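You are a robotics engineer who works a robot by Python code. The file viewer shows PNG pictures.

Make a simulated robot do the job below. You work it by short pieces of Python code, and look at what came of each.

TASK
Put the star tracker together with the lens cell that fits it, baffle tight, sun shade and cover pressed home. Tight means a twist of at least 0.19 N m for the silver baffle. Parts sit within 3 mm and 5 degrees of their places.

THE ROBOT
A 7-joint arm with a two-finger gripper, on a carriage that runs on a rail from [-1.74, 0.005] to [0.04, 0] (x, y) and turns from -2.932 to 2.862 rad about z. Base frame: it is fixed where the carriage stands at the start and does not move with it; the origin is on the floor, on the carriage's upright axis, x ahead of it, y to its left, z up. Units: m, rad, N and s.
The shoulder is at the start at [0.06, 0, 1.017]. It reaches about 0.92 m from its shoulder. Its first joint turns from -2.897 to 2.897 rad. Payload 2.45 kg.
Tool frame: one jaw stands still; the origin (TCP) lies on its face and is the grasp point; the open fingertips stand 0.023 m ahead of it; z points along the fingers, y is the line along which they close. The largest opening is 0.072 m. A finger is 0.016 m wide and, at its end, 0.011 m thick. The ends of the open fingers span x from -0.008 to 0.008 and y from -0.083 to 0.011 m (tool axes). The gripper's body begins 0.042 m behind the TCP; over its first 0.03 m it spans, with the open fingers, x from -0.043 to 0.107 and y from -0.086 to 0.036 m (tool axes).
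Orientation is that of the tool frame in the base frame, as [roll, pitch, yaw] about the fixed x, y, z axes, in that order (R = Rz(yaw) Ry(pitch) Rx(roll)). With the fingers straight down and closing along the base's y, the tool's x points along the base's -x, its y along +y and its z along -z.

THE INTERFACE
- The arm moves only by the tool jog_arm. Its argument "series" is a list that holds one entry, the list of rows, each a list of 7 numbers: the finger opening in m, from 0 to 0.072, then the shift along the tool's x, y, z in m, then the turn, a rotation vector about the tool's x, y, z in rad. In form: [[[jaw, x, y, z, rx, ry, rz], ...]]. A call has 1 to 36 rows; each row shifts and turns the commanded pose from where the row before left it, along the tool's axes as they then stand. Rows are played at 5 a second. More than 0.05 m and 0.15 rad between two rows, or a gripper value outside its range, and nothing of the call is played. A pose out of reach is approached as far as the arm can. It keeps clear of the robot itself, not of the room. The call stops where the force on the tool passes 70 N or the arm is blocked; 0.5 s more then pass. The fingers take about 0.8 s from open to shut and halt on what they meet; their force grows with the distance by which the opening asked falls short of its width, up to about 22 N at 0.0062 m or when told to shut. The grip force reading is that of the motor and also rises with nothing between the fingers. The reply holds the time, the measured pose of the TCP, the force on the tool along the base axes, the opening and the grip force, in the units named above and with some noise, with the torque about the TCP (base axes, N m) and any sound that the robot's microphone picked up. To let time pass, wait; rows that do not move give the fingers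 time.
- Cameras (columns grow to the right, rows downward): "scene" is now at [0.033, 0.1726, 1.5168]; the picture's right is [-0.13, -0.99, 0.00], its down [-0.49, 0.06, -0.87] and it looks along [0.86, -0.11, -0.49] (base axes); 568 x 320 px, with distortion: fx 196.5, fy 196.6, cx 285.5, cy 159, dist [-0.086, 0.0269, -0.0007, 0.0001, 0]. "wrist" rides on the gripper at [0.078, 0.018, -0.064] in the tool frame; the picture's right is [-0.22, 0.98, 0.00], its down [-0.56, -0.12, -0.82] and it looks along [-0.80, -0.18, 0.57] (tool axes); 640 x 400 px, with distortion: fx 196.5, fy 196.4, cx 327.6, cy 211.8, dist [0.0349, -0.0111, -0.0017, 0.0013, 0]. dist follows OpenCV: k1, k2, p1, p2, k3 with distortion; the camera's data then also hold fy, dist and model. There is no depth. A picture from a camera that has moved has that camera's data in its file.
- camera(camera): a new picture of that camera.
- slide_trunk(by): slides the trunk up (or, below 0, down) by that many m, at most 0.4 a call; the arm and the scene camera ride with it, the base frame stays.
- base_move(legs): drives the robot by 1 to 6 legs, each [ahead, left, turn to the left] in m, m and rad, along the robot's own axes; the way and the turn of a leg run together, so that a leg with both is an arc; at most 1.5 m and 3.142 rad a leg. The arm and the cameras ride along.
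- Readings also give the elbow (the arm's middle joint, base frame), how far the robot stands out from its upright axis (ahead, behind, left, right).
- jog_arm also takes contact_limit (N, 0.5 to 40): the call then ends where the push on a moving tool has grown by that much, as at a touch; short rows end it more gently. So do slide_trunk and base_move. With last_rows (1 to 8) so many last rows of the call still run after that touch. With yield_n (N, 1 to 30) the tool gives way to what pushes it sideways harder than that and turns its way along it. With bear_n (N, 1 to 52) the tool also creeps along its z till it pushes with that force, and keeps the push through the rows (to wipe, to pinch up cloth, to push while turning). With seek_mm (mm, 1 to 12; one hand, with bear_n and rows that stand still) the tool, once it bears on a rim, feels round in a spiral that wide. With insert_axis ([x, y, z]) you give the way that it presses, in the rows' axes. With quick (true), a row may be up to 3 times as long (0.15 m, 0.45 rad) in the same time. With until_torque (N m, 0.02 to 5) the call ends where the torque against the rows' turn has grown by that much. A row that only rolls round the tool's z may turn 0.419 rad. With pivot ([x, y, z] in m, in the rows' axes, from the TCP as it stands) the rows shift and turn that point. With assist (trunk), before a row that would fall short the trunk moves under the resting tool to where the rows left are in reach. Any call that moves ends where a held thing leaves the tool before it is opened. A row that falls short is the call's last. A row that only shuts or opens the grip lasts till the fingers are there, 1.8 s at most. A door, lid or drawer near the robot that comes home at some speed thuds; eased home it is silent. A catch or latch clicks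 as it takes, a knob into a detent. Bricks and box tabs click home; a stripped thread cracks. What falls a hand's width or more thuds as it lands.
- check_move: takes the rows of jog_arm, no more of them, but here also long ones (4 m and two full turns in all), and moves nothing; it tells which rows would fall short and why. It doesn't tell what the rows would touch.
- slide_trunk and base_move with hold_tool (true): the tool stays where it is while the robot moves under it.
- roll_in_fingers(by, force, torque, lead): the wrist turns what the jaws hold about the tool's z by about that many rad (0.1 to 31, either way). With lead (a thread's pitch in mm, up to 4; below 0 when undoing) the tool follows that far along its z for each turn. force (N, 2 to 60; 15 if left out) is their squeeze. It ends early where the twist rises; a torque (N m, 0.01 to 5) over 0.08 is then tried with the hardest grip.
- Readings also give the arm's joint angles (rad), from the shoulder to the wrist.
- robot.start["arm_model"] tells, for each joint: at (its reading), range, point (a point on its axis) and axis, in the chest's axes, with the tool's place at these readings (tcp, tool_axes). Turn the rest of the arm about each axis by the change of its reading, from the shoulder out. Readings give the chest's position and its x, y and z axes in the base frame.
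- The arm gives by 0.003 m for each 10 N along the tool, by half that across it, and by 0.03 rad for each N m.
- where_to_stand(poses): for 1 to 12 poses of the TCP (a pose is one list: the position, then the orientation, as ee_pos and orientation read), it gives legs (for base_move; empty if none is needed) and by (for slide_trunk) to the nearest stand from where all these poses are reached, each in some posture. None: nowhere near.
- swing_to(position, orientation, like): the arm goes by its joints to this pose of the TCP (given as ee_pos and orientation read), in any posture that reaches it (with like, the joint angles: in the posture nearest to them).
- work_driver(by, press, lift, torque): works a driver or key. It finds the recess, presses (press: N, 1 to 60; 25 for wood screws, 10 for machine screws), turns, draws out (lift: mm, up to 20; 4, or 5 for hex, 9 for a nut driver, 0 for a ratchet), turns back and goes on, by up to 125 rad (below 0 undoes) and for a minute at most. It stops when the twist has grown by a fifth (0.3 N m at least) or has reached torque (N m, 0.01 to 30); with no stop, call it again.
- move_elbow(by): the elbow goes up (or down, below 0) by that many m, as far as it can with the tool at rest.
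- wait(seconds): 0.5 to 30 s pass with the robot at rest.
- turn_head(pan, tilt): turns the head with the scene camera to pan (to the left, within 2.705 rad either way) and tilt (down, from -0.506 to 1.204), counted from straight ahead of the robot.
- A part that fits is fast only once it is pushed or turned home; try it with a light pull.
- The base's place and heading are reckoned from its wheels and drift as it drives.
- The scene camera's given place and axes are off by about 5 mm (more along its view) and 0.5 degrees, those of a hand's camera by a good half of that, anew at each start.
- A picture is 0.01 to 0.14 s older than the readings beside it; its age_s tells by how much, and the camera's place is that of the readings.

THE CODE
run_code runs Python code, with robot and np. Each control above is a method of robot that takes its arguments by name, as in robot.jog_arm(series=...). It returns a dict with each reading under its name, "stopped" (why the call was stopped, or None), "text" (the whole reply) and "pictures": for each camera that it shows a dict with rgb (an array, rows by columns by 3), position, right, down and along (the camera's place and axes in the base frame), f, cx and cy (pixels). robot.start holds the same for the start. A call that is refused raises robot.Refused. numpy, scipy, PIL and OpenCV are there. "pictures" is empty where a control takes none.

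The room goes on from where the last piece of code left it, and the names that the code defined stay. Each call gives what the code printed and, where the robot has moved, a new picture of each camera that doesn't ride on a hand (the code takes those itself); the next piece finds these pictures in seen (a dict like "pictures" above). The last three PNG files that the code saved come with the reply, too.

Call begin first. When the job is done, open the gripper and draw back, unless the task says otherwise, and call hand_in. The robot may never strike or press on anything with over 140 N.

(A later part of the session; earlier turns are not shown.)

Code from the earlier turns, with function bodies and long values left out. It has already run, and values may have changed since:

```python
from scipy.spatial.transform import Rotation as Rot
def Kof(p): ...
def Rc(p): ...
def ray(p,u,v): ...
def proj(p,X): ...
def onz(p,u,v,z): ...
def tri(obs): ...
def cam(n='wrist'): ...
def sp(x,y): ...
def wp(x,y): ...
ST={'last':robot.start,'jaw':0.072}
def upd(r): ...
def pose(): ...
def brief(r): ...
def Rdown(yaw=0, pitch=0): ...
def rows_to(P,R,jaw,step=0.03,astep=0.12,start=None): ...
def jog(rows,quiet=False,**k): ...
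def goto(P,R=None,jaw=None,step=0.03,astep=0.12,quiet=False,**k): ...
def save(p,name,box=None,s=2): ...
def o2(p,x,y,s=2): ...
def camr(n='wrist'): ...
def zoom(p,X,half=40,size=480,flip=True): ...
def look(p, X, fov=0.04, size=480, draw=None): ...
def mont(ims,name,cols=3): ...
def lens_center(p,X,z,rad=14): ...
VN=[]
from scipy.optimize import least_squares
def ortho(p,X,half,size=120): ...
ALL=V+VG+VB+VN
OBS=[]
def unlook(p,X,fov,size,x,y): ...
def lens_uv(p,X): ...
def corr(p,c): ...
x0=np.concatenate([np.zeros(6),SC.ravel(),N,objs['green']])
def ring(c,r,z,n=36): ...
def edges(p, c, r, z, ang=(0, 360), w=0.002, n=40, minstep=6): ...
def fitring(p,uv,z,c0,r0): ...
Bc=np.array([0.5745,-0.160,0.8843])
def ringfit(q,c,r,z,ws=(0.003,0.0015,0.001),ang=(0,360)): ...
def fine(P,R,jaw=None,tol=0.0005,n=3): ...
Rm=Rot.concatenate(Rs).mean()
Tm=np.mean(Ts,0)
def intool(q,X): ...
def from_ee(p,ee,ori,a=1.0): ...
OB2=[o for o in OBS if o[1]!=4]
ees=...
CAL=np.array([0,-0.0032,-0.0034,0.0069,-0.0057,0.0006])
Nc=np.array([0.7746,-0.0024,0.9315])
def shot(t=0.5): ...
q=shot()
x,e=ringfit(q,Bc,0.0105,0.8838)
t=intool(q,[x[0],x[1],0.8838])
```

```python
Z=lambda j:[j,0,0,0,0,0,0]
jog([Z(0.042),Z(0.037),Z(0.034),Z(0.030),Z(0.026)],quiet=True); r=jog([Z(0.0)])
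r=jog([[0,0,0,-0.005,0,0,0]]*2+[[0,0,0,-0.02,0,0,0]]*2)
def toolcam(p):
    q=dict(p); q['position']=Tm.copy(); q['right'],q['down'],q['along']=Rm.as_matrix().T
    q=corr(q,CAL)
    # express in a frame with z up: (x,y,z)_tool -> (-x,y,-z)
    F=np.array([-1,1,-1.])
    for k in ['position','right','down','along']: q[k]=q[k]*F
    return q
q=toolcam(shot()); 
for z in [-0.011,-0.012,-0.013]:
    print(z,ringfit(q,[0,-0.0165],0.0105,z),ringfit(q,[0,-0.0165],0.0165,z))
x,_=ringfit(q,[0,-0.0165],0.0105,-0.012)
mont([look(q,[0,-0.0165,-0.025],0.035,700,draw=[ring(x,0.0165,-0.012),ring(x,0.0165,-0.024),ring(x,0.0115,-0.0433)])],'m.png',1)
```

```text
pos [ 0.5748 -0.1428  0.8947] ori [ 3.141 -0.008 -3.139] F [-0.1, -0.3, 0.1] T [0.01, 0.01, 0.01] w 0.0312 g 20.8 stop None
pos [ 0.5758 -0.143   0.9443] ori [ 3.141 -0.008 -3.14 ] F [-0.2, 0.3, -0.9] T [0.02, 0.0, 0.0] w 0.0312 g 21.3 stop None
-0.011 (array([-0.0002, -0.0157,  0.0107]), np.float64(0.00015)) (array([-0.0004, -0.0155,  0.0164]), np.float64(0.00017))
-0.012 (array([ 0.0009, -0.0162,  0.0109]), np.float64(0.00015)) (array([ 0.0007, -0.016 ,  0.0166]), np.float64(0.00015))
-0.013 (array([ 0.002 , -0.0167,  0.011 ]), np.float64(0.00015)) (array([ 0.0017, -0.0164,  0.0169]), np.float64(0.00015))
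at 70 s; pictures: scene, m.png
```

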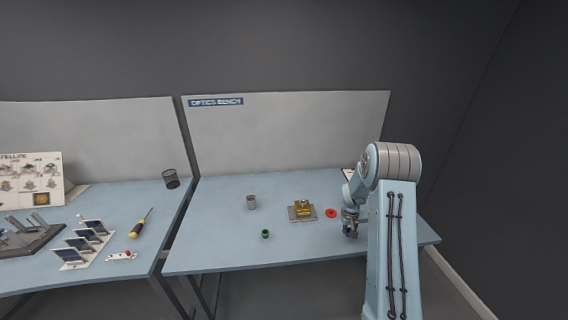

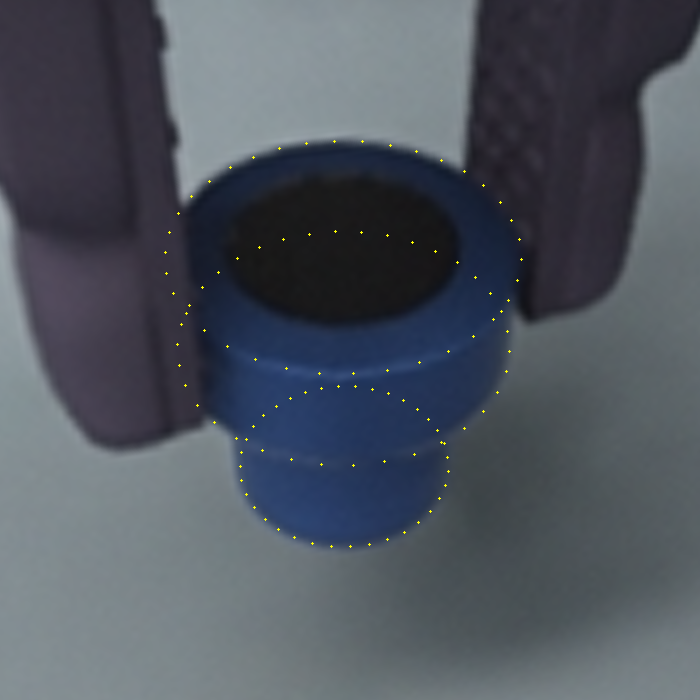

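```python
CMD={'p':np.array([0.5760,-0.1428,0.9450]),'R':Rot.from_euler('xyz',[3.1416,-0.0075,-3.1398])}
def meas():
    r=ST['last']; return np.array(r['ee_pos'],float),Rot.from_euler('xyz',r['orientation'])
def pose(): return CMD['p'].copy(),CMD['R']
def sync():
    CMD['p'],CMD['R']=meas()
def jog(rows,quiet=False,**k):
    r=upd(robot.jog_arm(series=[rows],**k)); ST['jaw']=rows[-1][0]
    p,R=pose()
    for w in rows:
        p=p+R.apply(w[1:4]); R=R*Rot.from_rotvec(w[4:7])
    pm,Rme=meas(); moved=np.abs(np.array(rows)[:,1:]).sum()>0
    if r['stopped'] or any(x in k for x in ['bear_n','yield_n','pivot']) or np.linalg.norm(pm-p)>0.006: sync()
    elif moved:
        g=0.25; CMD['p']=p+g*(pm-p); CMD['R']=R*Rot.from_rotvec(g*(R.inv()*Rme).as_rotvec())
    if not quiet: brief(r); print('   est',CMD['p'],CMD['R'].as_euler('xyz'))
    return r
def goto(P,R=None,jaw=None,step=0.03,astep=0.12,quiet=False,**k):
    if R is None: R=pose()[1]
    if jaw is None: jaw=ST['jaw']
    rows=rows_to(P,R,jaw,step,astep)
    for i in range(0,len(rows),36):
        r=jog(rows[i:i+36],quiet=True,**k)
        if r['stopped']: break
    if not quiet: brief(r); print('   est',CMD['p'],CMD['R'].as_euler('xyz'))
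    return r
def shot(t=0.5):
    if t: upd(robot.wait(seconds=t))
    p=cam(); ee,Rt=pose()
    q=corr(from_ee(p,ee,Rt.as_euler('xyz'),1.0),CAL); q['ee']=ee;q['Rt']=Rt; return q
Rg=pose()[1]
goto([0.58,-0.14,1.01],Rg,quiet=True)
goto([0.7743,0.0134,1.01],Rg)
q1=shot(); print(ringfit(q1,Nc,0.018,Nc[2]))
goto([0.7743,0.0134,0.992],Rg,step=0.01)
q=shot(); print(ringfit(q,Nc,0.018,Nc[2],ang=(-110,110)))
def held(q,t): return q['ee']+q['Rt'].apply(t)
cb=held(q,[-0.0003,-0.0158,0.0427]); print(cb)
mont([look(q1,Nc+[0,0,0.01],0.04,600,draw=[ring(Nc,0.018,Nc[2])]),look(q,Nc+[0,0,0.01],0.04,600,draw=[ring(Nc,0.018,Nc[2]),ring(cb,0.0115,cb[2])])],'m.png',2)
```

```text
pos [0.7755 0.0149 1.0109] ori [ 3.135 -0.001  3.141] F [-0.2, 0.4, -0.8] T [0.0, 0.0, 0.02] w 0.0312 g 21.2 stop None
   est [0.7746 0.0138 1.0102] [ 3.14   -0.0059 -3.1404]
(array([ 0.774 , -0.0039,  0.0179]), np.float64(0.00014))
pos [0.7737 0.0135 0.9929] ori [3.135 0.001 3.141] F [0.0, -0.4, -0.7] T [0.02, 0.0, -0.01] w 0.0312 g 21.1 stop None
   est [0.7742 0.0134 0.9922] [ 3.14   -0.0054 -3.1404]
(array([ 0.7743, -0.0023,  0.0179]), np.float64(0.0001))
[ 0.7742 -0.0023  0.9495]
at 75 s; pictures: scene, m.png
```

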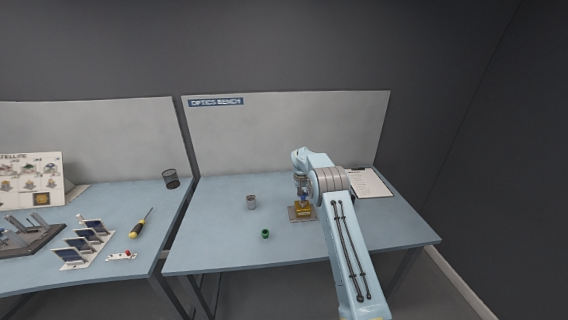

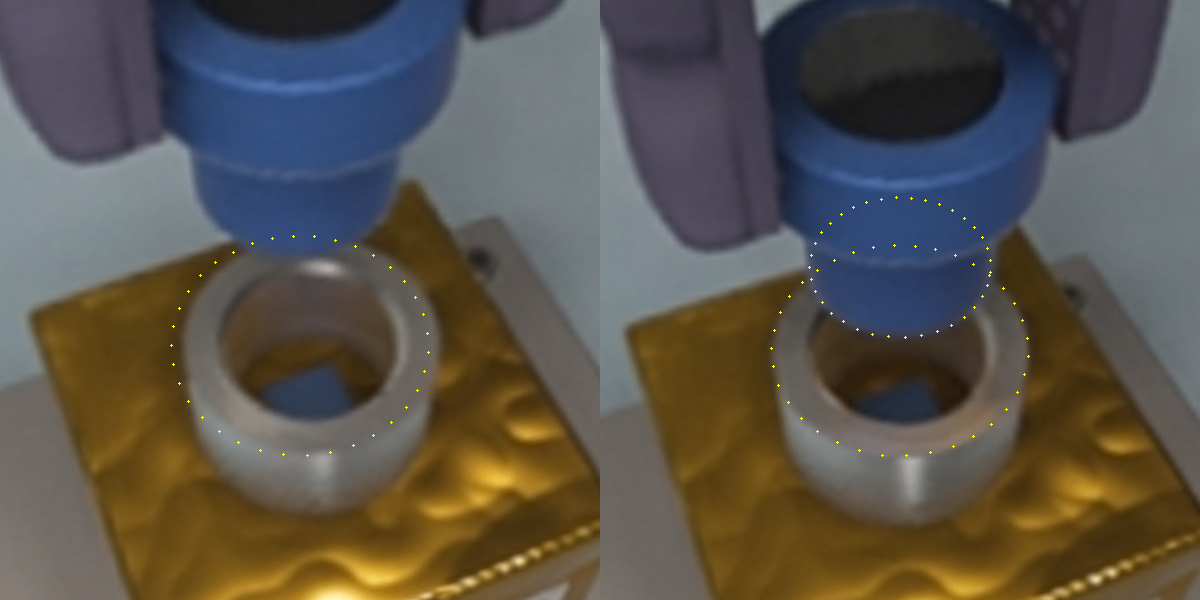

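```python
goto([0.7743,0.0134,0.9775],Rg,step=0.005,contact_limit=3)
q=shot(); x,e=ringfit(q,Nc,0.018,Nc[2],ang=(-100,100)); cb=held(q,[-0.0003,-0.0158,0.0427]); print(x,e,cb)
ims=[look(q,Nc+[0,0,0.005],0.03,600,draw=[ring(x,0.018,Nc[2]),ring(cb,0.0115,cb[2])])]
d=np.r_[x[:2]-cb[:2],0]; print(d)
if np.linalg.norm(d)<0.0012:
    r=jog([[0,0,0,0.002,0,0,0]]*13,contact_limit=4)
    q=shot(); brief(ST['last']); ims.append(look(q,Nc+[0,0,0.005],0.03,600,draw=[ring(Nc,0.018,Nc[2])]))
mont(ims,'m.png',2)
```

```text
pos [0.7741 0.0124 0.9778] ori [ 3.14  -0.003 -3.141] F [-0.6, 0.2, -1.1] T [0.02, 0.03, -0.01] w 0.0312 g 21.3 stop None
   est [0.7742 0.0132 0.9776] [ 3.1412 -0.0064 -3.1401]
[ 0.7749 -0.0017  0.0179] 0.00012 [ 0.7743 -0.0026  0.9349]
[0.0006 0.0009 0.    ]
pos [0.7754 0.0125 0.9734] ori [-3.141 -0.003 -3.141] F [-0.1, 1.2, -1.2] T [0.06, 0.0, 0.0] w 0.0312 g 20.7 stop stopped in row 5: the force on the tool changed by as much as was asked; the commanded pose now lies on the row's line, as far along as the tool got
   est [0.7754 0.0125 0.9734] [-3.141 -0.003 -3.141]
pos [0.7754 0.0125 0.9734] ori [-3.141 -0.003 -3.141] F [-0.7, 0.5, -0.9] T [0.05, -0.02, 0.02] w 0.0312 g 20.6 stop None
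at 79 s; pictures: scene, m.png
```

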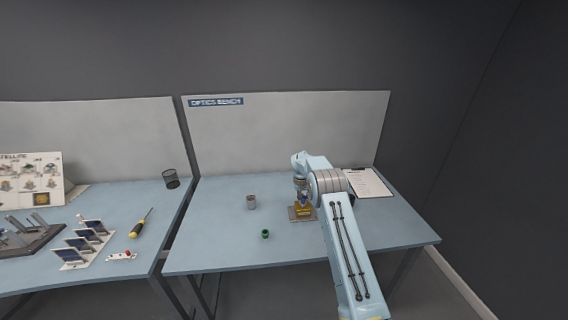

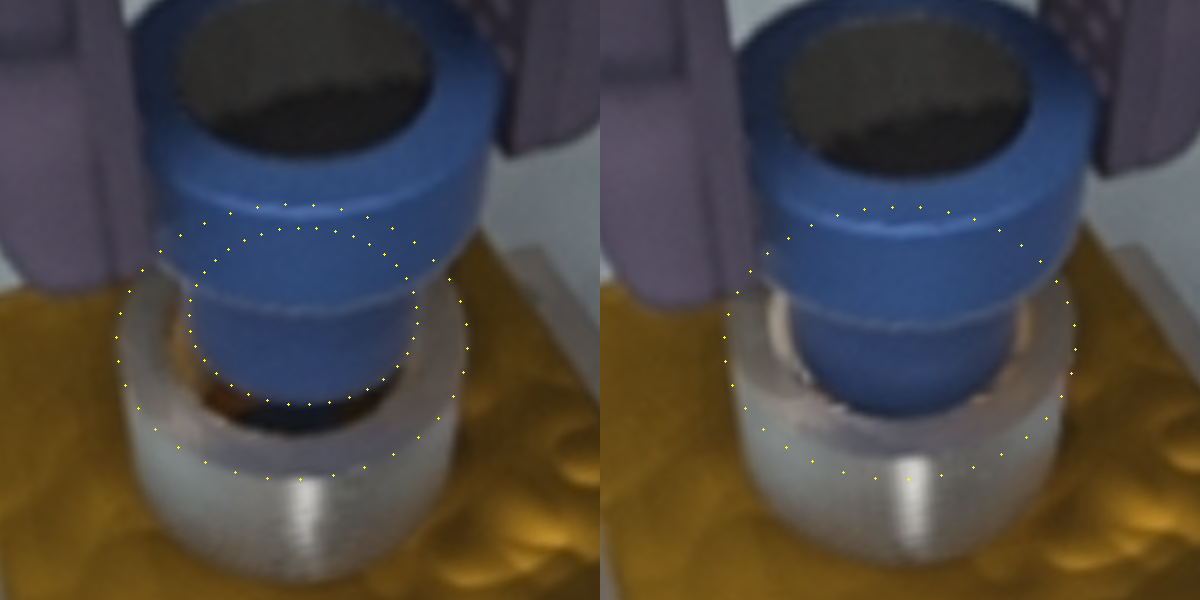

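```python
r=jog([Z(0)]*10,bear_n=10,seek_mm=2); print(r['text'])
q=shot(); mont([look(q,Nc+[0,0,0.005],0.03,600,draw=[ring(Nc,0.018,Nc[2])])],'m.png',1)
```

```text
pos [0.7763 0.014  0.9548] ori [-3.13  -0.016 -3.125] F [-1.3, 0.0, 1.5] T [-0.07, 0.03, -0.05] w 0.0312 g 21.2 stop stopped in row 10: it sank and bears again, or is held from two sides; the commanded pose is now the measured one
   est [0.7763 0.014  0.9548] [-3.13  -0.016 -3.125]
clock: 85.7
ee_pos: [0.7763, 0.014, 0.9548]
orientation: [-3.13, -0.016, -3.125]
contact_force: [-1.3, 0.0, 1.5]
mean force: [0.27, 2.08, 5.9]
torque: [-0.07, 0.03, -0.05]
gripper_width: 0.0312
grasp_force: 21.2
joint angles: [-0.03, 1.077, -0.017, 0.951, -0.37, 1.333, -0.372]
elbow: [0.4717, 0.012, 1.2418]
joints allow a turn about the tool's z of: [4.538, -2.793]
the tool went since the first touch: [0.0019, 0.0006, -0.0006]
trunk travel left (down, up): [-0.569, 0.021]
robot x, y, heading: [0.0345, 0.0009, -0.002]
stands out: [0.8, 1.987, 0.225, 0.218]
chest position: [0.0364, 0.0003, 1.0864]
chest axes: [[1.0, 0.0003, 0.0002], [-0.0003, 1.0, 0.0], [-0.0002, 0.0, 1.0]]
head pan, tilt: [-0.127, 0.515]
stopped in row 10: it sank and bears again, or is held from two sides; the commanded pose is now the measured one
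at 86 s; pictures: scene, m.png
```

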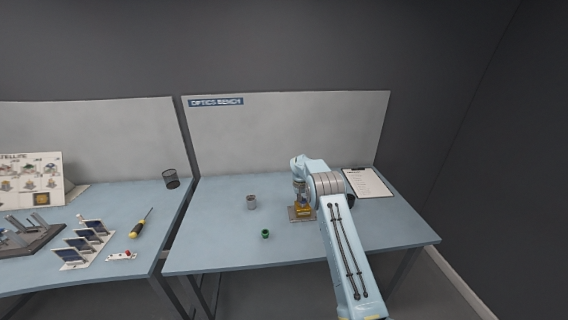

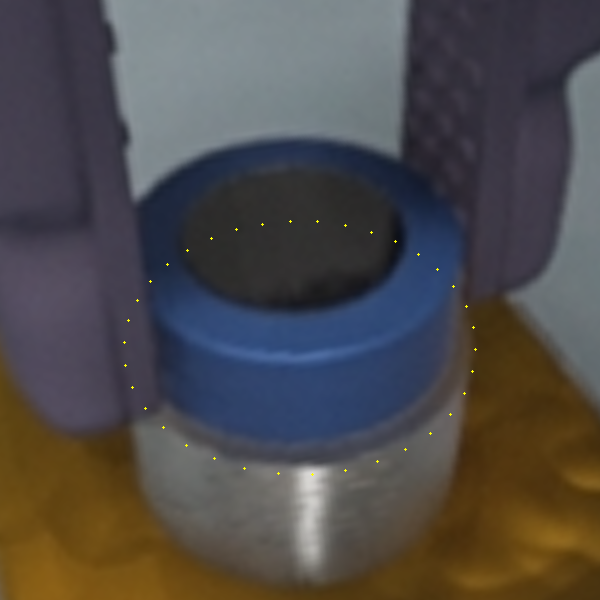

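```python
jog([Z(0.05)],quiet=True); jog([[0.05,0,0.003,0,0,0,0],[0.06,0,0,-0.02,0,0,0],[0.072,0,0,-0.02,0,0,0]])
goto([0.72,0.03,0.995],Rdown(),quiet=True); goto([0.70,0.03,0.965],Rdown())
q=shot(); ims=[look(q,Nc,0.04,600,draw=[ring(Nc,0.018,Nc[2]),ring(Nc,0.0165,Nc[2]+0.012)])]
goto([0.70,0.03,1.03],Rdown(),quiet=True)
BA=np.array([0.849,0.250,0.921])
goto([0.72,0.23,1.0],Rdown(0.3)); qa=shot()
goto([0.73,0.25,0.93],Rdown(0.3)); qb=shot()
ims+= [look(qa,BA-[0,0,0.035],0.06,600,draw=[BA]),look(qb,BA-[0,0,0.035],0.06,600,draw=[BA])]
mont(ims,'m.png',3)
for pit in [-0.3,-0.4,-0.5,-0.6,-0.8]:
    print(pit,robot.check_move(series=[rows_to([0.841,0.274,0.915],Rdown(0.32,pit),0.072,step=0.1,astep=0.3)])['text'], Rdown(0.32,pit).apply([0,0,1]))
```

```text
pos [0.7779 0.0192 0.993 ] ori [-3.13  -0.016 -3.125] F [-0.2, -0.3, -0.3] T [-0.01, -0.04, 0.0] w 0.072 g 0.1 stop None
   est [0.7771 0.0179 0.9943] [-3.13  -0.016 -3.125]
pos [0.7009 0.03   0.9635] ori [ 3.139  0.002 -3.14 ] F [-0.5, 0.3, 0.1] T [0.0, -0.04, 0.03] w 0.072 g 0.1 stop None
   est [0.7002 0.03   0.9646] [ 3.1409  0.0005 -3.1412]
pos [0.72   0.2307 1.0018] ori [-3.138  0.    -2.843] F [0.0, 0.8, -0.5] T [-0.01, -0.01, -0.02] w 0.072 g 0.1 stop None
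   est [0.72   0.2302 1.0004] [-3.1407 -0.     -2.8419]
pos [0.729  0.2498 0.9298] ori [ 3.139  0.001 -2.843] F [-0.7, -0.5, -0.4] T [-0.02, -0.01, 0.03] w 0.072 g 0.1 stop None
   est [0.7298 0.25   0.9299] [ 3.1409  0.0003 -2.8419]
-0.3 would fall short: row 2 (row 2: the arm is stretched; short by 0.011 m and 0.017 rad; no clear posture reaches the last pose from here; it does with the tool turned by [0.157, -0.489, 0.0] rad about the base axes; with assist the robot looks for a place from which the rows are in reach) [ 0.2805  0.093  -0.9553]
-0.4 every row is in reach [ 0.3696  0.1225 -0.9211]
-0.5 every row is in reach [ 0.4551  0.1508 -0.8776]
-0.6 every row is in reach [ 0.536   0.1776 -0.8253]
-0.8 every row is in reach [ 0.6809  0.2257 -0.6967]
at 95 s; pictures: scene, m.png
```

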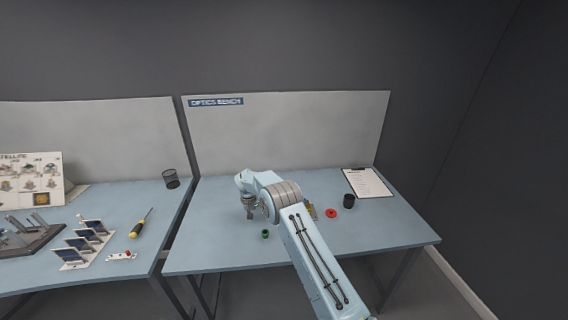

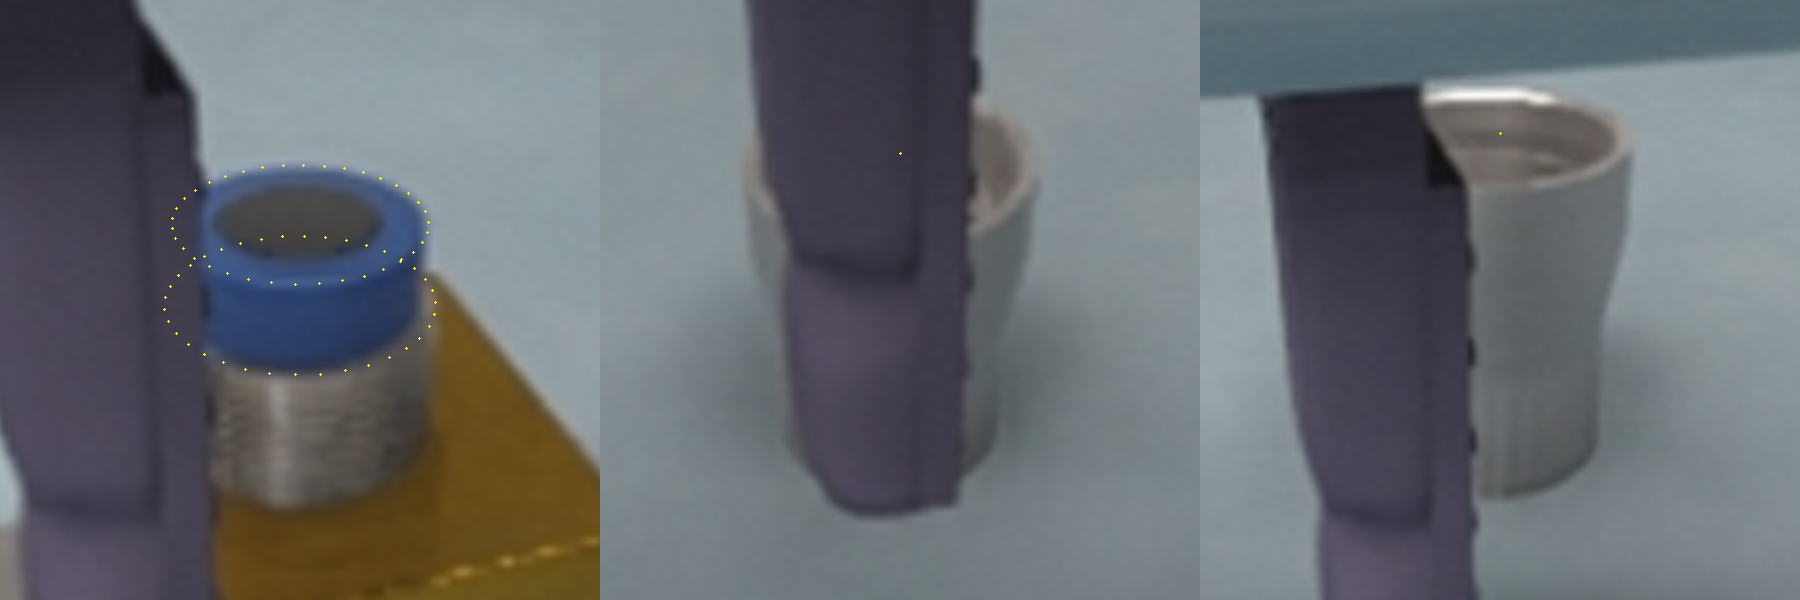

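```python
goto([0.72,0.29,0.94],Rdown(0.3)); qb=shot()
goto([0.735,0.28,1.0],Rdown(0.3),quiet=True)
goto([0.79,0.265,1.0],Rdown(0.32,-0.3)); qa=shot()
for z in [0.918,0.921]:
    for q in [qa,qb]: print(z,ringfit(q,BA,0.0275,z,ang=(100,260)))
mont([look(qa,BA-[0,0,0.035],0.055,700,draw=[ring(BA,0.0275,BA[2]),ring(BA,0.023,0.8525)]),look(qb,BA-[0,0,0.035],0.055,700,draw=[ring(BA,0.0275,BA[2]),ring(BA,0.023,0.8525)])],'m.png',2)
```

```text
pos [0.7201 0.2886 0.9396] ori [ 3.141  0.001 -2.843] F [0.3, 0.6, 0.3] T [0.01, -0.01, 0.0] w 0.072 g 0.0 stop None
   est [0.72   0.2897 0.9399] [ 3.1414  0.0003 -2.8419]
pos [0.7917 0.2647 1.    ] ori [ 3.136  0.295 -2.82 ] F [-0.3, 0.3, -0.2] T [0.03, -0.02, -0.01] w 0.072 g 0.1 stop None
   est [0.7904 0.2649 1.    ] [ 3.1402  0.2987 -2.8212]
0.918 (array([0.8471, 0.2512, 0.0267]), np.float64(0.00038))
0.918 (array([0.8477, 0.2534, 0.0281]), np.float64(0.00036))
0.921 (array([0.8469, 0.2501, 0.0258]), np.float64(0.00029))
0.921 (array([0.8474, 0.2522, 0.026 ]), np.float64(0.00014))
at 99 s; pictures: scene, m.png
```

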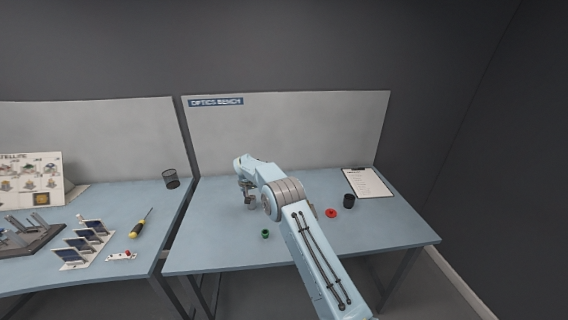

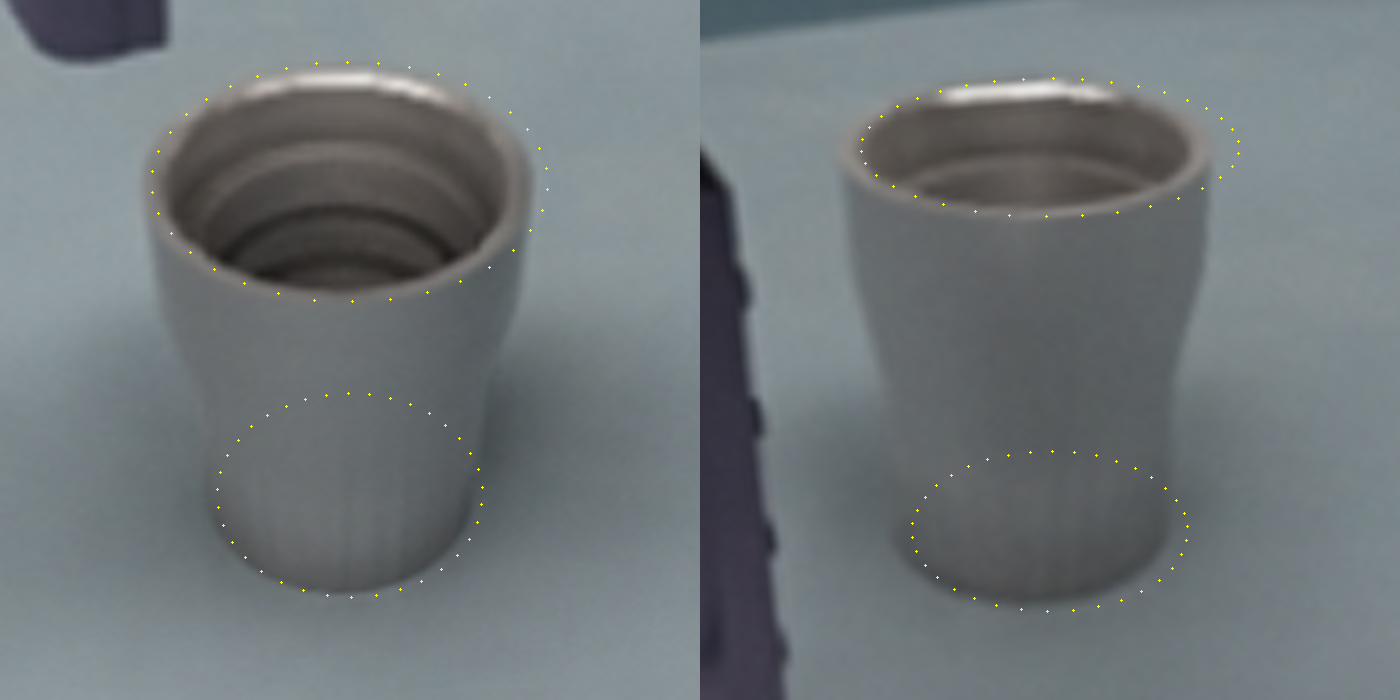

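```python
BA=np.array([0.849,0.2525,0.9205]); Rb=Rdown(0.32,-0.48)
Pg=BA-[0,0,0.008]
P1=Pg-Rb.apply([0,-0.034,0.008]); P0=P1-Rb.apply([0,0,0.05])
print(P0,P1, robot.check_move(series=[rows_to(P0,Rb,0.072)+rows_to(P1,Rb,0.072,start=(P0,Rb))])['text'])
goto(P0,Rb); q0=shot()
r=goto(P1,Rb,step=0.008,contact_limit=3); q=shot(); print(r['joint angles'])
print(ringfit(q0,BA,0.027,BA[2],ws=(0.002,0.001)),ringfit(q,BA,0.027,BA[2],ws=(0.002,0.001)))
mont([look(k,BA-[0,0,0.02],0.06,700,draw=[ring(BA,0.027,BA[2]),ring(BA,0.023,0.8525)]) for k in [q0,q]],'m.png',2)
```

```text
[0.8129 0.2763 0.9639] [0.8348 0.2836 0.9196] every row is in reach
pos [0.8134 0.2757 0.9646] ori [-3.141  0.472 -2.817] F [-0.4, -0.3, -0.8] T [0.01, -0.01, -0.01] w 0.072 g 0.0 stop None
   est [0.813  0.2762 0.9641] [-3.1414  0.478  -2.8204]
pos [0.8331 0.2839 0.9185] ori [-3.141  0.477 -2.823] F [0.0, 0.3, -0.3] T [-0.01, 0.01, -0.02] w 0.072 g 0.2 stop None
   est [0.8344 0.2837 0.9193] [-3.1414  0.4792 -2.8219]
[-0.356, 1.243, 0.052, 0.757, -0.316, 0.775, -0.087]
(array([0.8483, 0.2525, 0.0268]), np.float64(0.00032)) (array([0.8478, 0.2521, 0.0263]), np.float64(0.00032))
at 103 s; pictures: scene, m.png
```

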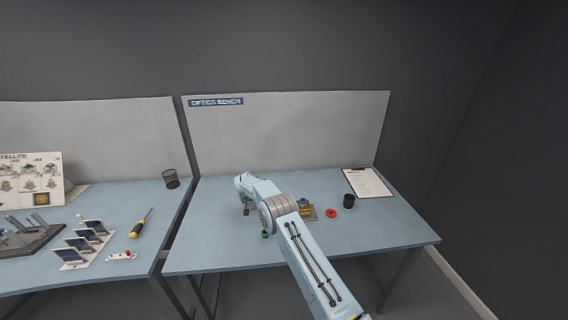

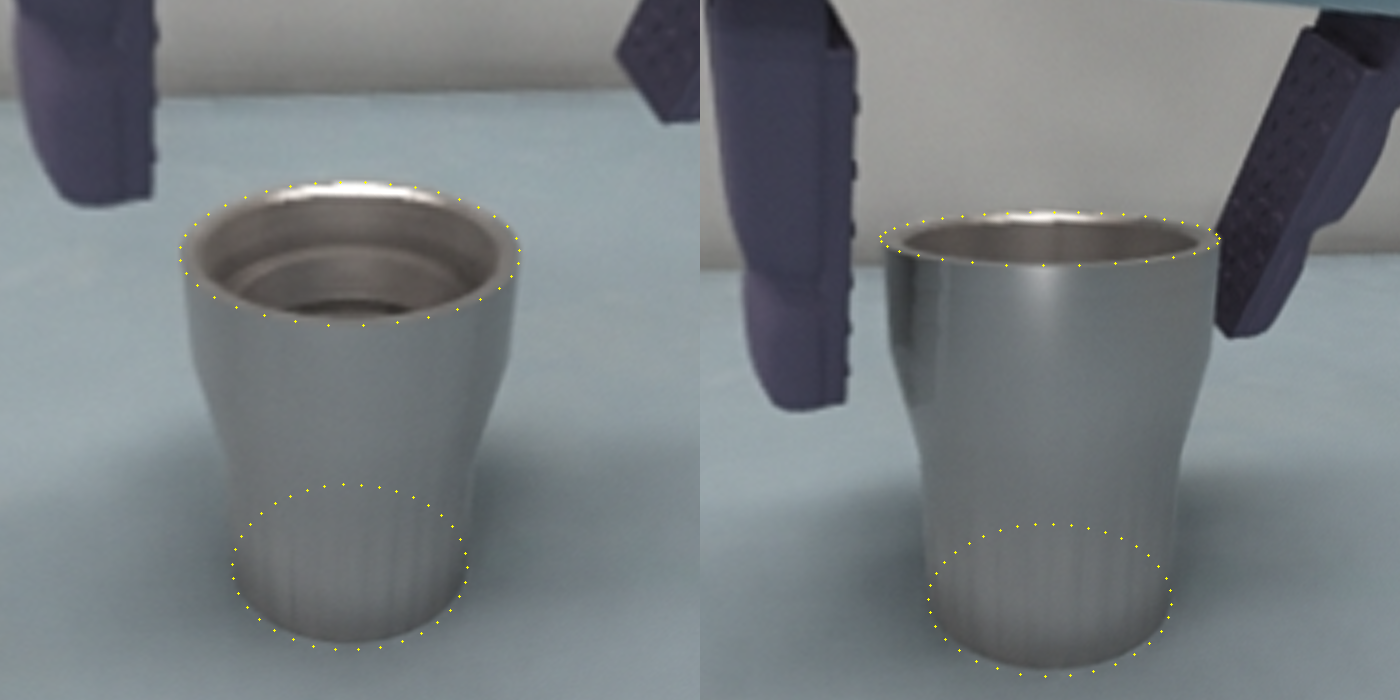

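```python
jog([[0.072,0,-0.003,0,0,0,0]]*2+[Z(0.072)],quiet=True)
jog([Z(0.064),Z(0.058),Z(0.054),Z(0.050),Z(0.046)],quiet=True); r=jog([Z(0.0)])
pg,Rb=pose(); offB=BA-pg; zg=pg[2]
goto(pg+[-0.003,0,0.012],Rb,step=0.004,quiet=True)
goto(pg+[-0.03,-0.01,0.06],Rb,step=0.02)
q=shot(); c=q['ee']+offB
ims=[look(q,c-[0,0,0.02],0.06,600,draw=[ring(c,0.0265,c[2]),ring(c,0.023,c[2]-0.066)])]
SP=np.array([0.64,0.05,BA[2]])
goto(SP-offB+[0,0,0.06],Rb,step=0.025); goto(SP-offB+[0,0,0.012],Rb,step=0.015)
q=shot(); c=q['ee']+offB
ims+=[look(q,c-[0,0,0.02],0.06,600,draw=[ring(c,0.0265,c[2]),ring(c,0.023,c[2]-0.066)])]
mont(ims,'m.png',2)
```

```text
pos [0.8362 0.2786 0.9178] ori [-3.14   0.479 -2.823] F [0.7, -0.1, 0.4] T [-0.03, 0.0, 0.0] w 0.0539 g 21.9 stop None
   est [0.8363 0.2781 0.9193] [-3.1413  0.4787 -2.8222]
pos [0.8064 0.2671 0.9786] ori [ 3.141  0.479 -2.823] F [0.5, 0.7, -2.6] T [0.02, 0.02, -0.03] w 0.0539 g 21.8 stop None
   est [0.8063 0.2678 0.9792] [-3.1415  0.4788 -2.8224]
pos [0.626  0.0755 0.979 ] ori [-3.14   0.48  -2.824] F [0.4, 0.1, -1.0] T [0.03, 0.05, 0.02] w 0.0539 g 22.0 stop None
   est [0.627  0.0756 0.9793] [-3.141   0.479  -2.8227]
pos [0.6278 0.0744 0.9303] ori [-3.141  0.479 -2.824] F [0.0, 0.4, -0.9] T [0.04, 0.03, -0.03] w 0.0539 g 22.0 stop None
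   est [0.6274 0.0753 0.9311] [-3.1413  0.4788 -2.8227]
at 113 s; pictures: scene, m.png
```

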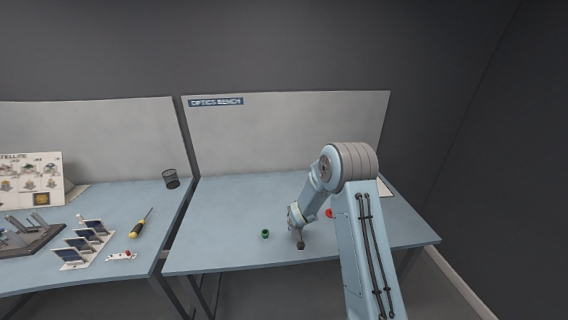

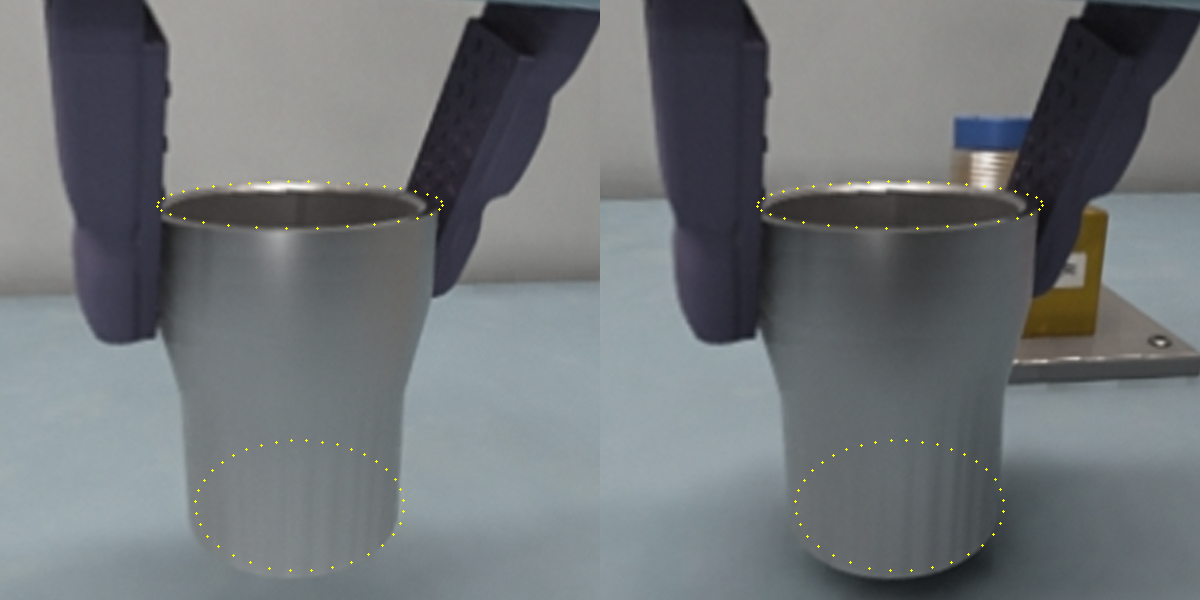

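```python
p,_=pose(); r=goto(p-[0,0,0.018],Rb,step=0.0015,contact_limit=3)
jog([Z(0.060),Z(0.072)],quiet=True); jog([[0.072,0,0.003,0,0,0,0]]*2,quiet=True)
p,_=pose(); goto(p-Rb.apply([0,0,0.02])+[0,0,0.04],Rb,step=0.015,quiet=True)
goto([0.64,0.085,0.975],Rdown()); q=shot()
BA=np.array([0.6405,0.0505,0.9205])
print(ringfit(q,BA,0.0265,BA[2],ws=(0.003,0.002,0.001)))
mont([look(q,BA-[0,0,0.02],0.06,800,draw=[ring(BA,0.0268,BA[2]),ring(BA,0.023,0.8535)])],'m.png',1)
```

```text
pos [0.6275 0.0765 0.9201] ori [-3.138  0.479 -2.823] F [0.4, 0.2, -0.9] T [0.06, -0.01, -0.02] w 0.0539 g 21.3 stop stopped in row 11: the force on the tool changed by as much as was asked; the commanded pose now lies on the row's line, as far along as the tool got
   est [0.6275 0.0765 0.9201] [-3.138  0.479 -2.823]
pos [0.6396 0.0829 0.9756] ori [ 3.135 -0.003  3.139] F [-0.1, -0.4, 0.2] T [0.01, 0.02, -0.01] w 0.0721 g 0.0 stop None
   est [0.6399 0.0845 0.9751] [ 3.1399 -0.0007  3.1409]
(array([0.642 , 0.0513, 0.0258]), np.float64(0.00033))
at 121 s; pictures: scene, m.png
```

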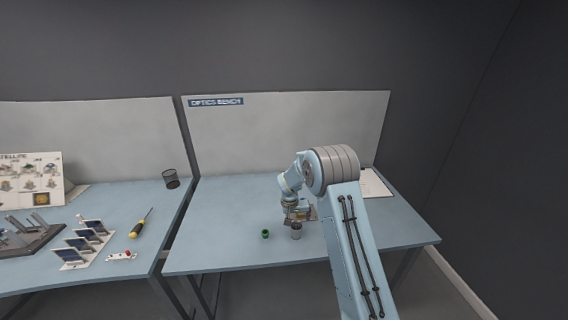

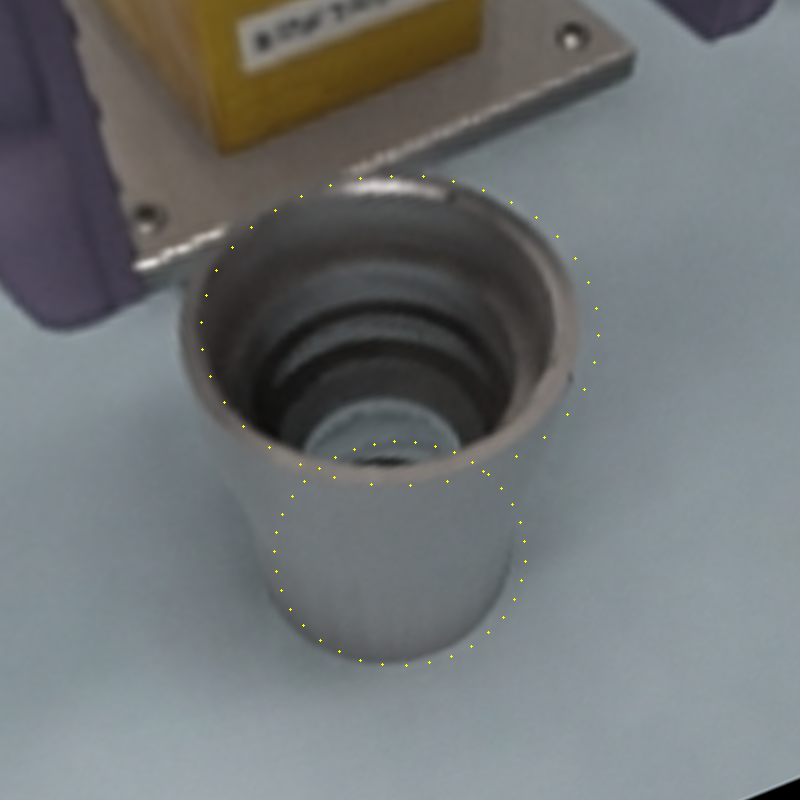

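```python
BA=np.array([0.6417,0.0528,0.9205])
goto([BA[0],BA[1]+0.033,0.95],Rdown(),step=0.01,quiet=True)
goto([BA[0],BA[1]+0.033,0.923],Rdown(),step=0.006,contact_limit=3); q=shot()
print(intool(q,BA))
mont([look(q,BA-[0,0,0.02],0.05,1000,draw=[ring(BA,0.027,BA[2],72),ring(BA,0.023,0.8535,72)])],'m.png',1)
```

```text
pos [0.6428 0.0849 0.9213] ori [3.137 0.    3.138] F [-0.6, -0.2, -0.6] T [0.01, -0.02, -0.01] w 0.0721 g 0.1 stop None
   est [0.642  0.0856 0.9226] [3.1404 0.     3.1407]
[ 0.0002 -0.0328  0.002 ]
at 124 s; pictures: scene, m.png
```

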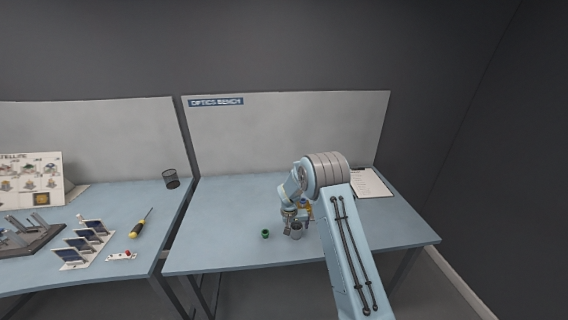

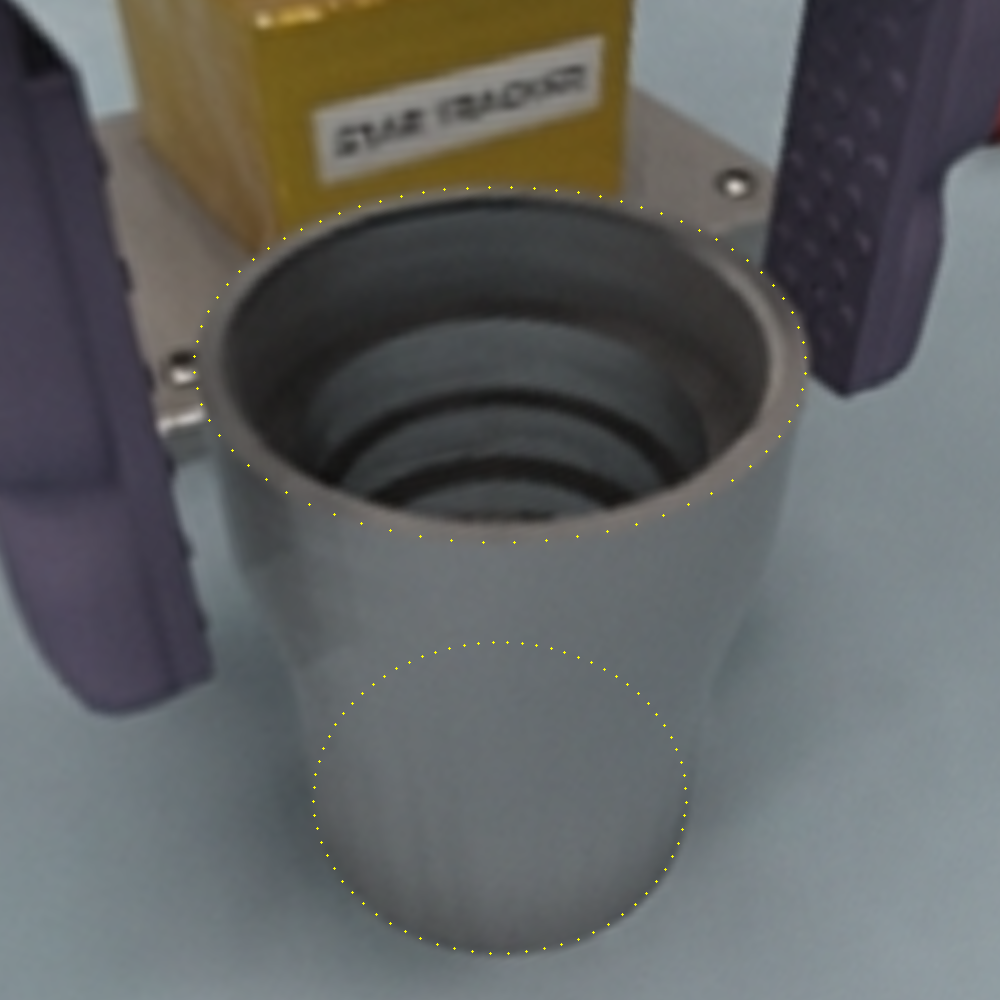

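```python
jog([[0.072,0,-0.0026,0,0,0,0]]*2+[Z(0.072)],quiet=True)
jog([Z(0.064),Z(0.058),Z(0.054),Z(0.050),Z(0.046)],quiet=True); r=jog([Z(0.0)])
jog([[0,0,0,-0.005,0,0,0]]*2+[[0,0,0,-0.025,0,0,0]]*4)
q=shot(); TB=np.array([0.0002,-0.0268,0.002]); c=held(q,TB)
ims=[look(q,c-[0,0,0.03],0.05,700,draw=[ring(c,0.027,c[2],72),ring(c,0.023,c[2]-0.067,72)])]
R1=Rdown(1.7); top=np.array([Nc[0],Nc[1],0.9435+0.067+0.02])
goto(np.array([0.70,0.02,1.035])-R1.apply(TB),R1,quiet=True)
r=goto(top-R1.apply(TB),R1,step=0.02); print(r['text'])
q=shot(); c=held(q,TB)
ims+=[look(q,Nc+[0,0,0.02],0.05,700,draw=[ring(c,0.023,c[2]-0.067,72),ring(Nc,0.018,Nc[2]),ring(Nc,0.0165,Nc[2]+0.012)])]
mont(ims,'m.png',2)
```

```text
pos [0.6419 0.0798 0.9229] ori [3.137 0.002 3.138] F [0.4, 0.4, 0.4] T [0.0, -0.02, -0.01] w 0.0539 g 22.1 stop None
   est [0.642  0.0803 0.9227] [3.1396 0.0005 3.14  ]
pos [0.6426 0.0798 1.031 ] ori [3.137 0.002 3.138] F [0.2, 0.5, -2.7] T [0.04, 0.0, -0.02] w 0.0534 g 21.7 stop None
   est [0.6421 0.08   1.0322] [3.1389 0.0009 3.1395]
pos [ 0.7485 -0.0037  1.0331] ori [ 3.14  -0.003 -1.438] F [-0.6, 0.9, -0.8] T [0.02, 0.06, 0.02] w 0.0534 g 21.7 stop None
   est [ 0.7481 -0.0052  1.0326] [ 3.1412 -0.0008 -1.4407]
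clock: 133.1
ee_pos: [0.7485, -0.0037, 1.0331]
orientation: [3.14, -0.003, -1.438]
contact_force: [-0.6, 0.9, -0.8]
torque: [0.02, 0.06, 0.02]
gripper_width: 0.0534
grasp_force: 21.7
joint angles: [0.183, 0.923, 0.386, 1.089, -0.733, 1.405, -1.918]
elbow: [0.4378, -0.05, 1.3004]
joints allow a turn about the tool's z of: [6.283, -1.222]
trunk travel left (down, up): [-0.569, 0.021]
robot x, y, heading: [0.0343, 0.0009, -0.002]
stands out: [0.793, 1.987, 0.225, 0.218]
chest position: [0.0364, 0.0004, 1.0865]
chest axes: [[1.0, 0.0, 0.0001], [0.0, 1.0, 0.0], [-0.0001, 0.0, 1.0]]
head pan, tilt: [-0.127, 0.515]
at 134 s; pictures: scene, m.png
```

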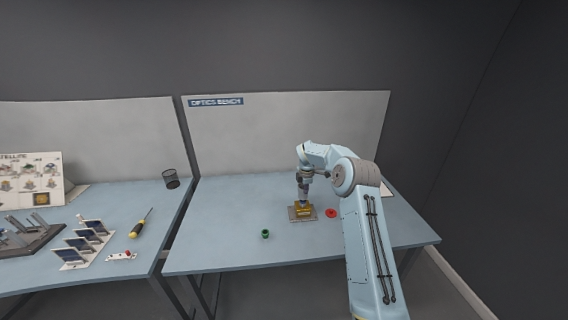

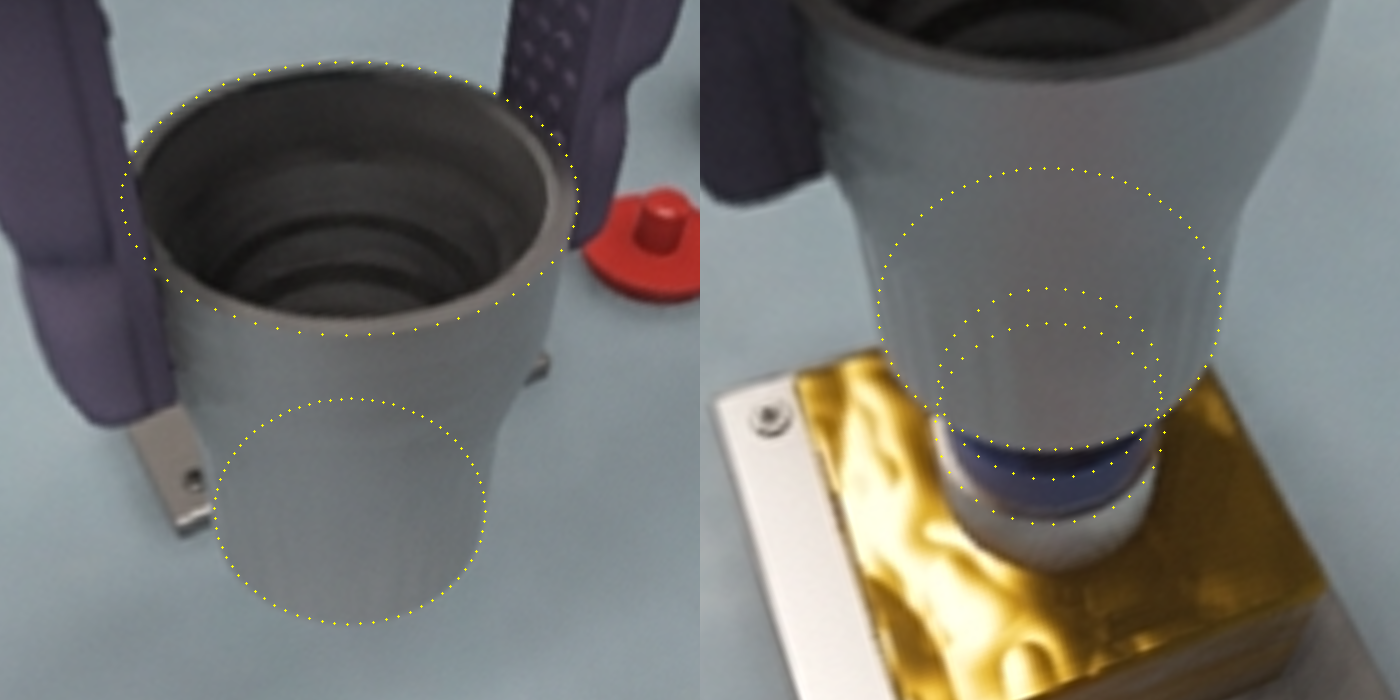

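```python
r=jog([[0,0,0,0.004,0,0,0]]*6,contact_limit=3)
q=shot(); c=held(q,TB)
ims=[look(q,Nc,0.04,600,draw=[ring(c,0.023,c[2]-0.067,72),ring(Nc,0.018,Nc[2]-0.02)])]
if not r['stopped']:
    r=jog([[0,0,0,0.0015,0,0,0]]*20,contact_limit=3)
    q=shot(); c=held(q,TB); print('bottom z',c[2]-0.067,c)
    ims+=[look(q,Nc,0.04,600,draw=[ring(c,0.023,c[2]-0.067,72),ring(Nc,0.018,Nc[2]-0.02)])]
s=cam('scene'); ims.append(look(s,Nc+[0,0,0.03],0.1,600))
mont(ims,'m.png',3)
```

```text
pos [ 0.7504 -0.0042  1.0077] ori [ 3.14  -0.003 -1.44 ] F [0.3, 0.5, -1.2] T [0.02, 0.06, 0.01] w 0.0534 g 21.7 stop None
   est [ 0.7487 -0.0049  1.0084] [ 3.1409 -0.0013 -1.4405]
pos [ 0.7478 -0.0045  0.9999] ori [ 3.14  -0.003 -1.44 ] F [-0.3, -0.1, -0.7] T [0.01, 0.03, 0.02] w 0.0534 g 21.5 stop stopped in row 8: the force on the tool changed by as much as was asked; the commanded pose now lies on the row's line, as far along as the tool got
   est [ 0.7478 -0.0045  0.9999] [ 3.14  -0.003 -1.44 ]
bottom z 0.9308579286295386 [ 0.7744 -0.0012  0.9979]
at 138 s; pictures: scene, m.png
```

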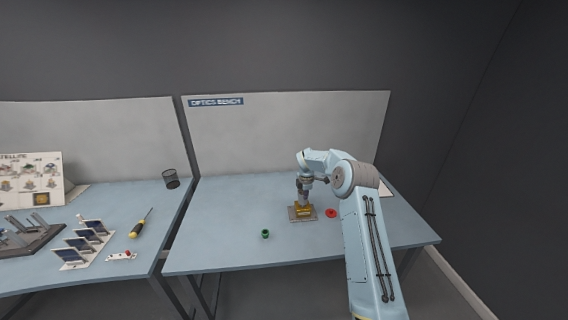

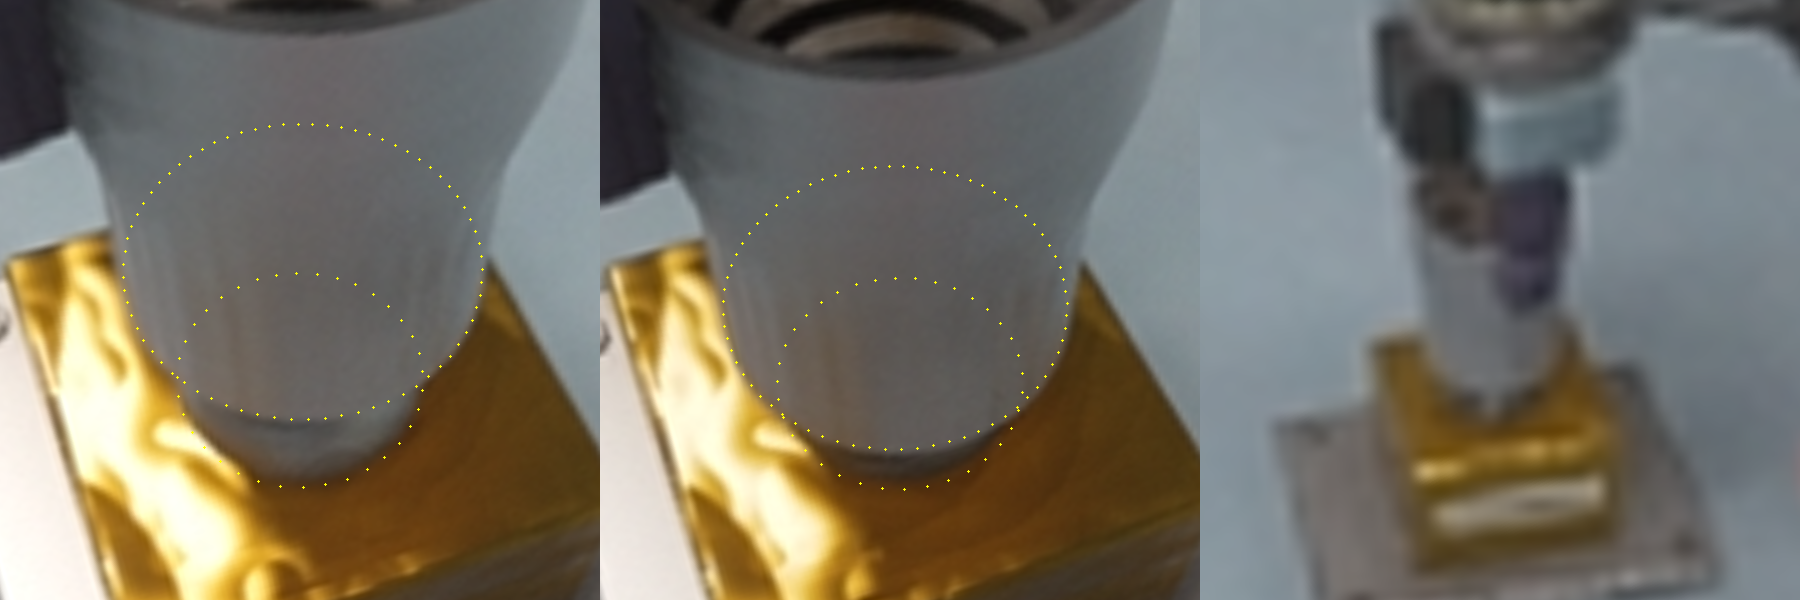

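```python
r=jog([Z(0)]*10,bear_n=9,seek_mm=2); print(r['text'])
q=shot(); c=held(q,TB); print('bottom z',c[2]-0.067,c)
ims=[look(q,Nc+[0,0,0.02],0.06,700,draw=[ring(c,0.023,c[2]-0.067,72),ring(c,0.027,c[2],72),ring(Nc,0.018,Nc[2]-0.02)])]
s=cam('scene'); ims.append(look(s,Nc+[0,0,0.03],0.1,700))
mont(ims,'m.png',2)
```

```text
pos [ 0.7479 -0.005   0.9959] ori [-3.13  -0.004 -1.447] F [1.5, 0.8, -3.0] T [0.04, 0.02, -0.03] w 0.0534 g 21.2 stop stopped in row 10: it sank and bears again, or is held from two sides; the commanded pose is now the measured one
   est [ 0.7479 -0.005   0.9959] [-3.13  -0.004 -1.447]
clock: 142.8
ee_pos: [0.7479, -0.005, 0.9959]
orientation: [-3.13, -0.004, -1.447]
contact_force: [1.5, 0.8, -3.0]
mean force: [0.51, -1.21, 5.77]
torque: [0.04, 0.02, -0.03]
gripper_width: 0.0534
grasp_force: 21.2
joint angles: [0.192, 0.951, 0.382, 1.15, -0.712, 1.285, -1.848]
elbow: [0.4439, -0.0538, 1.2934]
joints allow a turn about the tool's z of: [6.283, -1.222]
the tool went since the first touch: [-0.0002, 0.0002, -0.0006]
trunk travel left (down, up): [-0.569, 0.021]
robot x, y, heading: [0.0342, 0.0009, -0.002]
stands out: [0.791, 1.987, 0.225, 0.218]
chest position: [0.0366, 0.0003, 1.0863]
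chest axes: [[1.0, -0.0001, -0.0003], [0.0001, 1.0, 0.0], [0.0003, 0.0, 1.0]]
head pan, tilt: [-0.127, 0.515]
stopped in row 10: it sank and bears again, or is held from two sides; the commanded pose is now the measured one
bottom z 0.9272116240569654 [ 0.7745 -0.0019  0.9942]
at 143 s; pictures: scene, m.png
```

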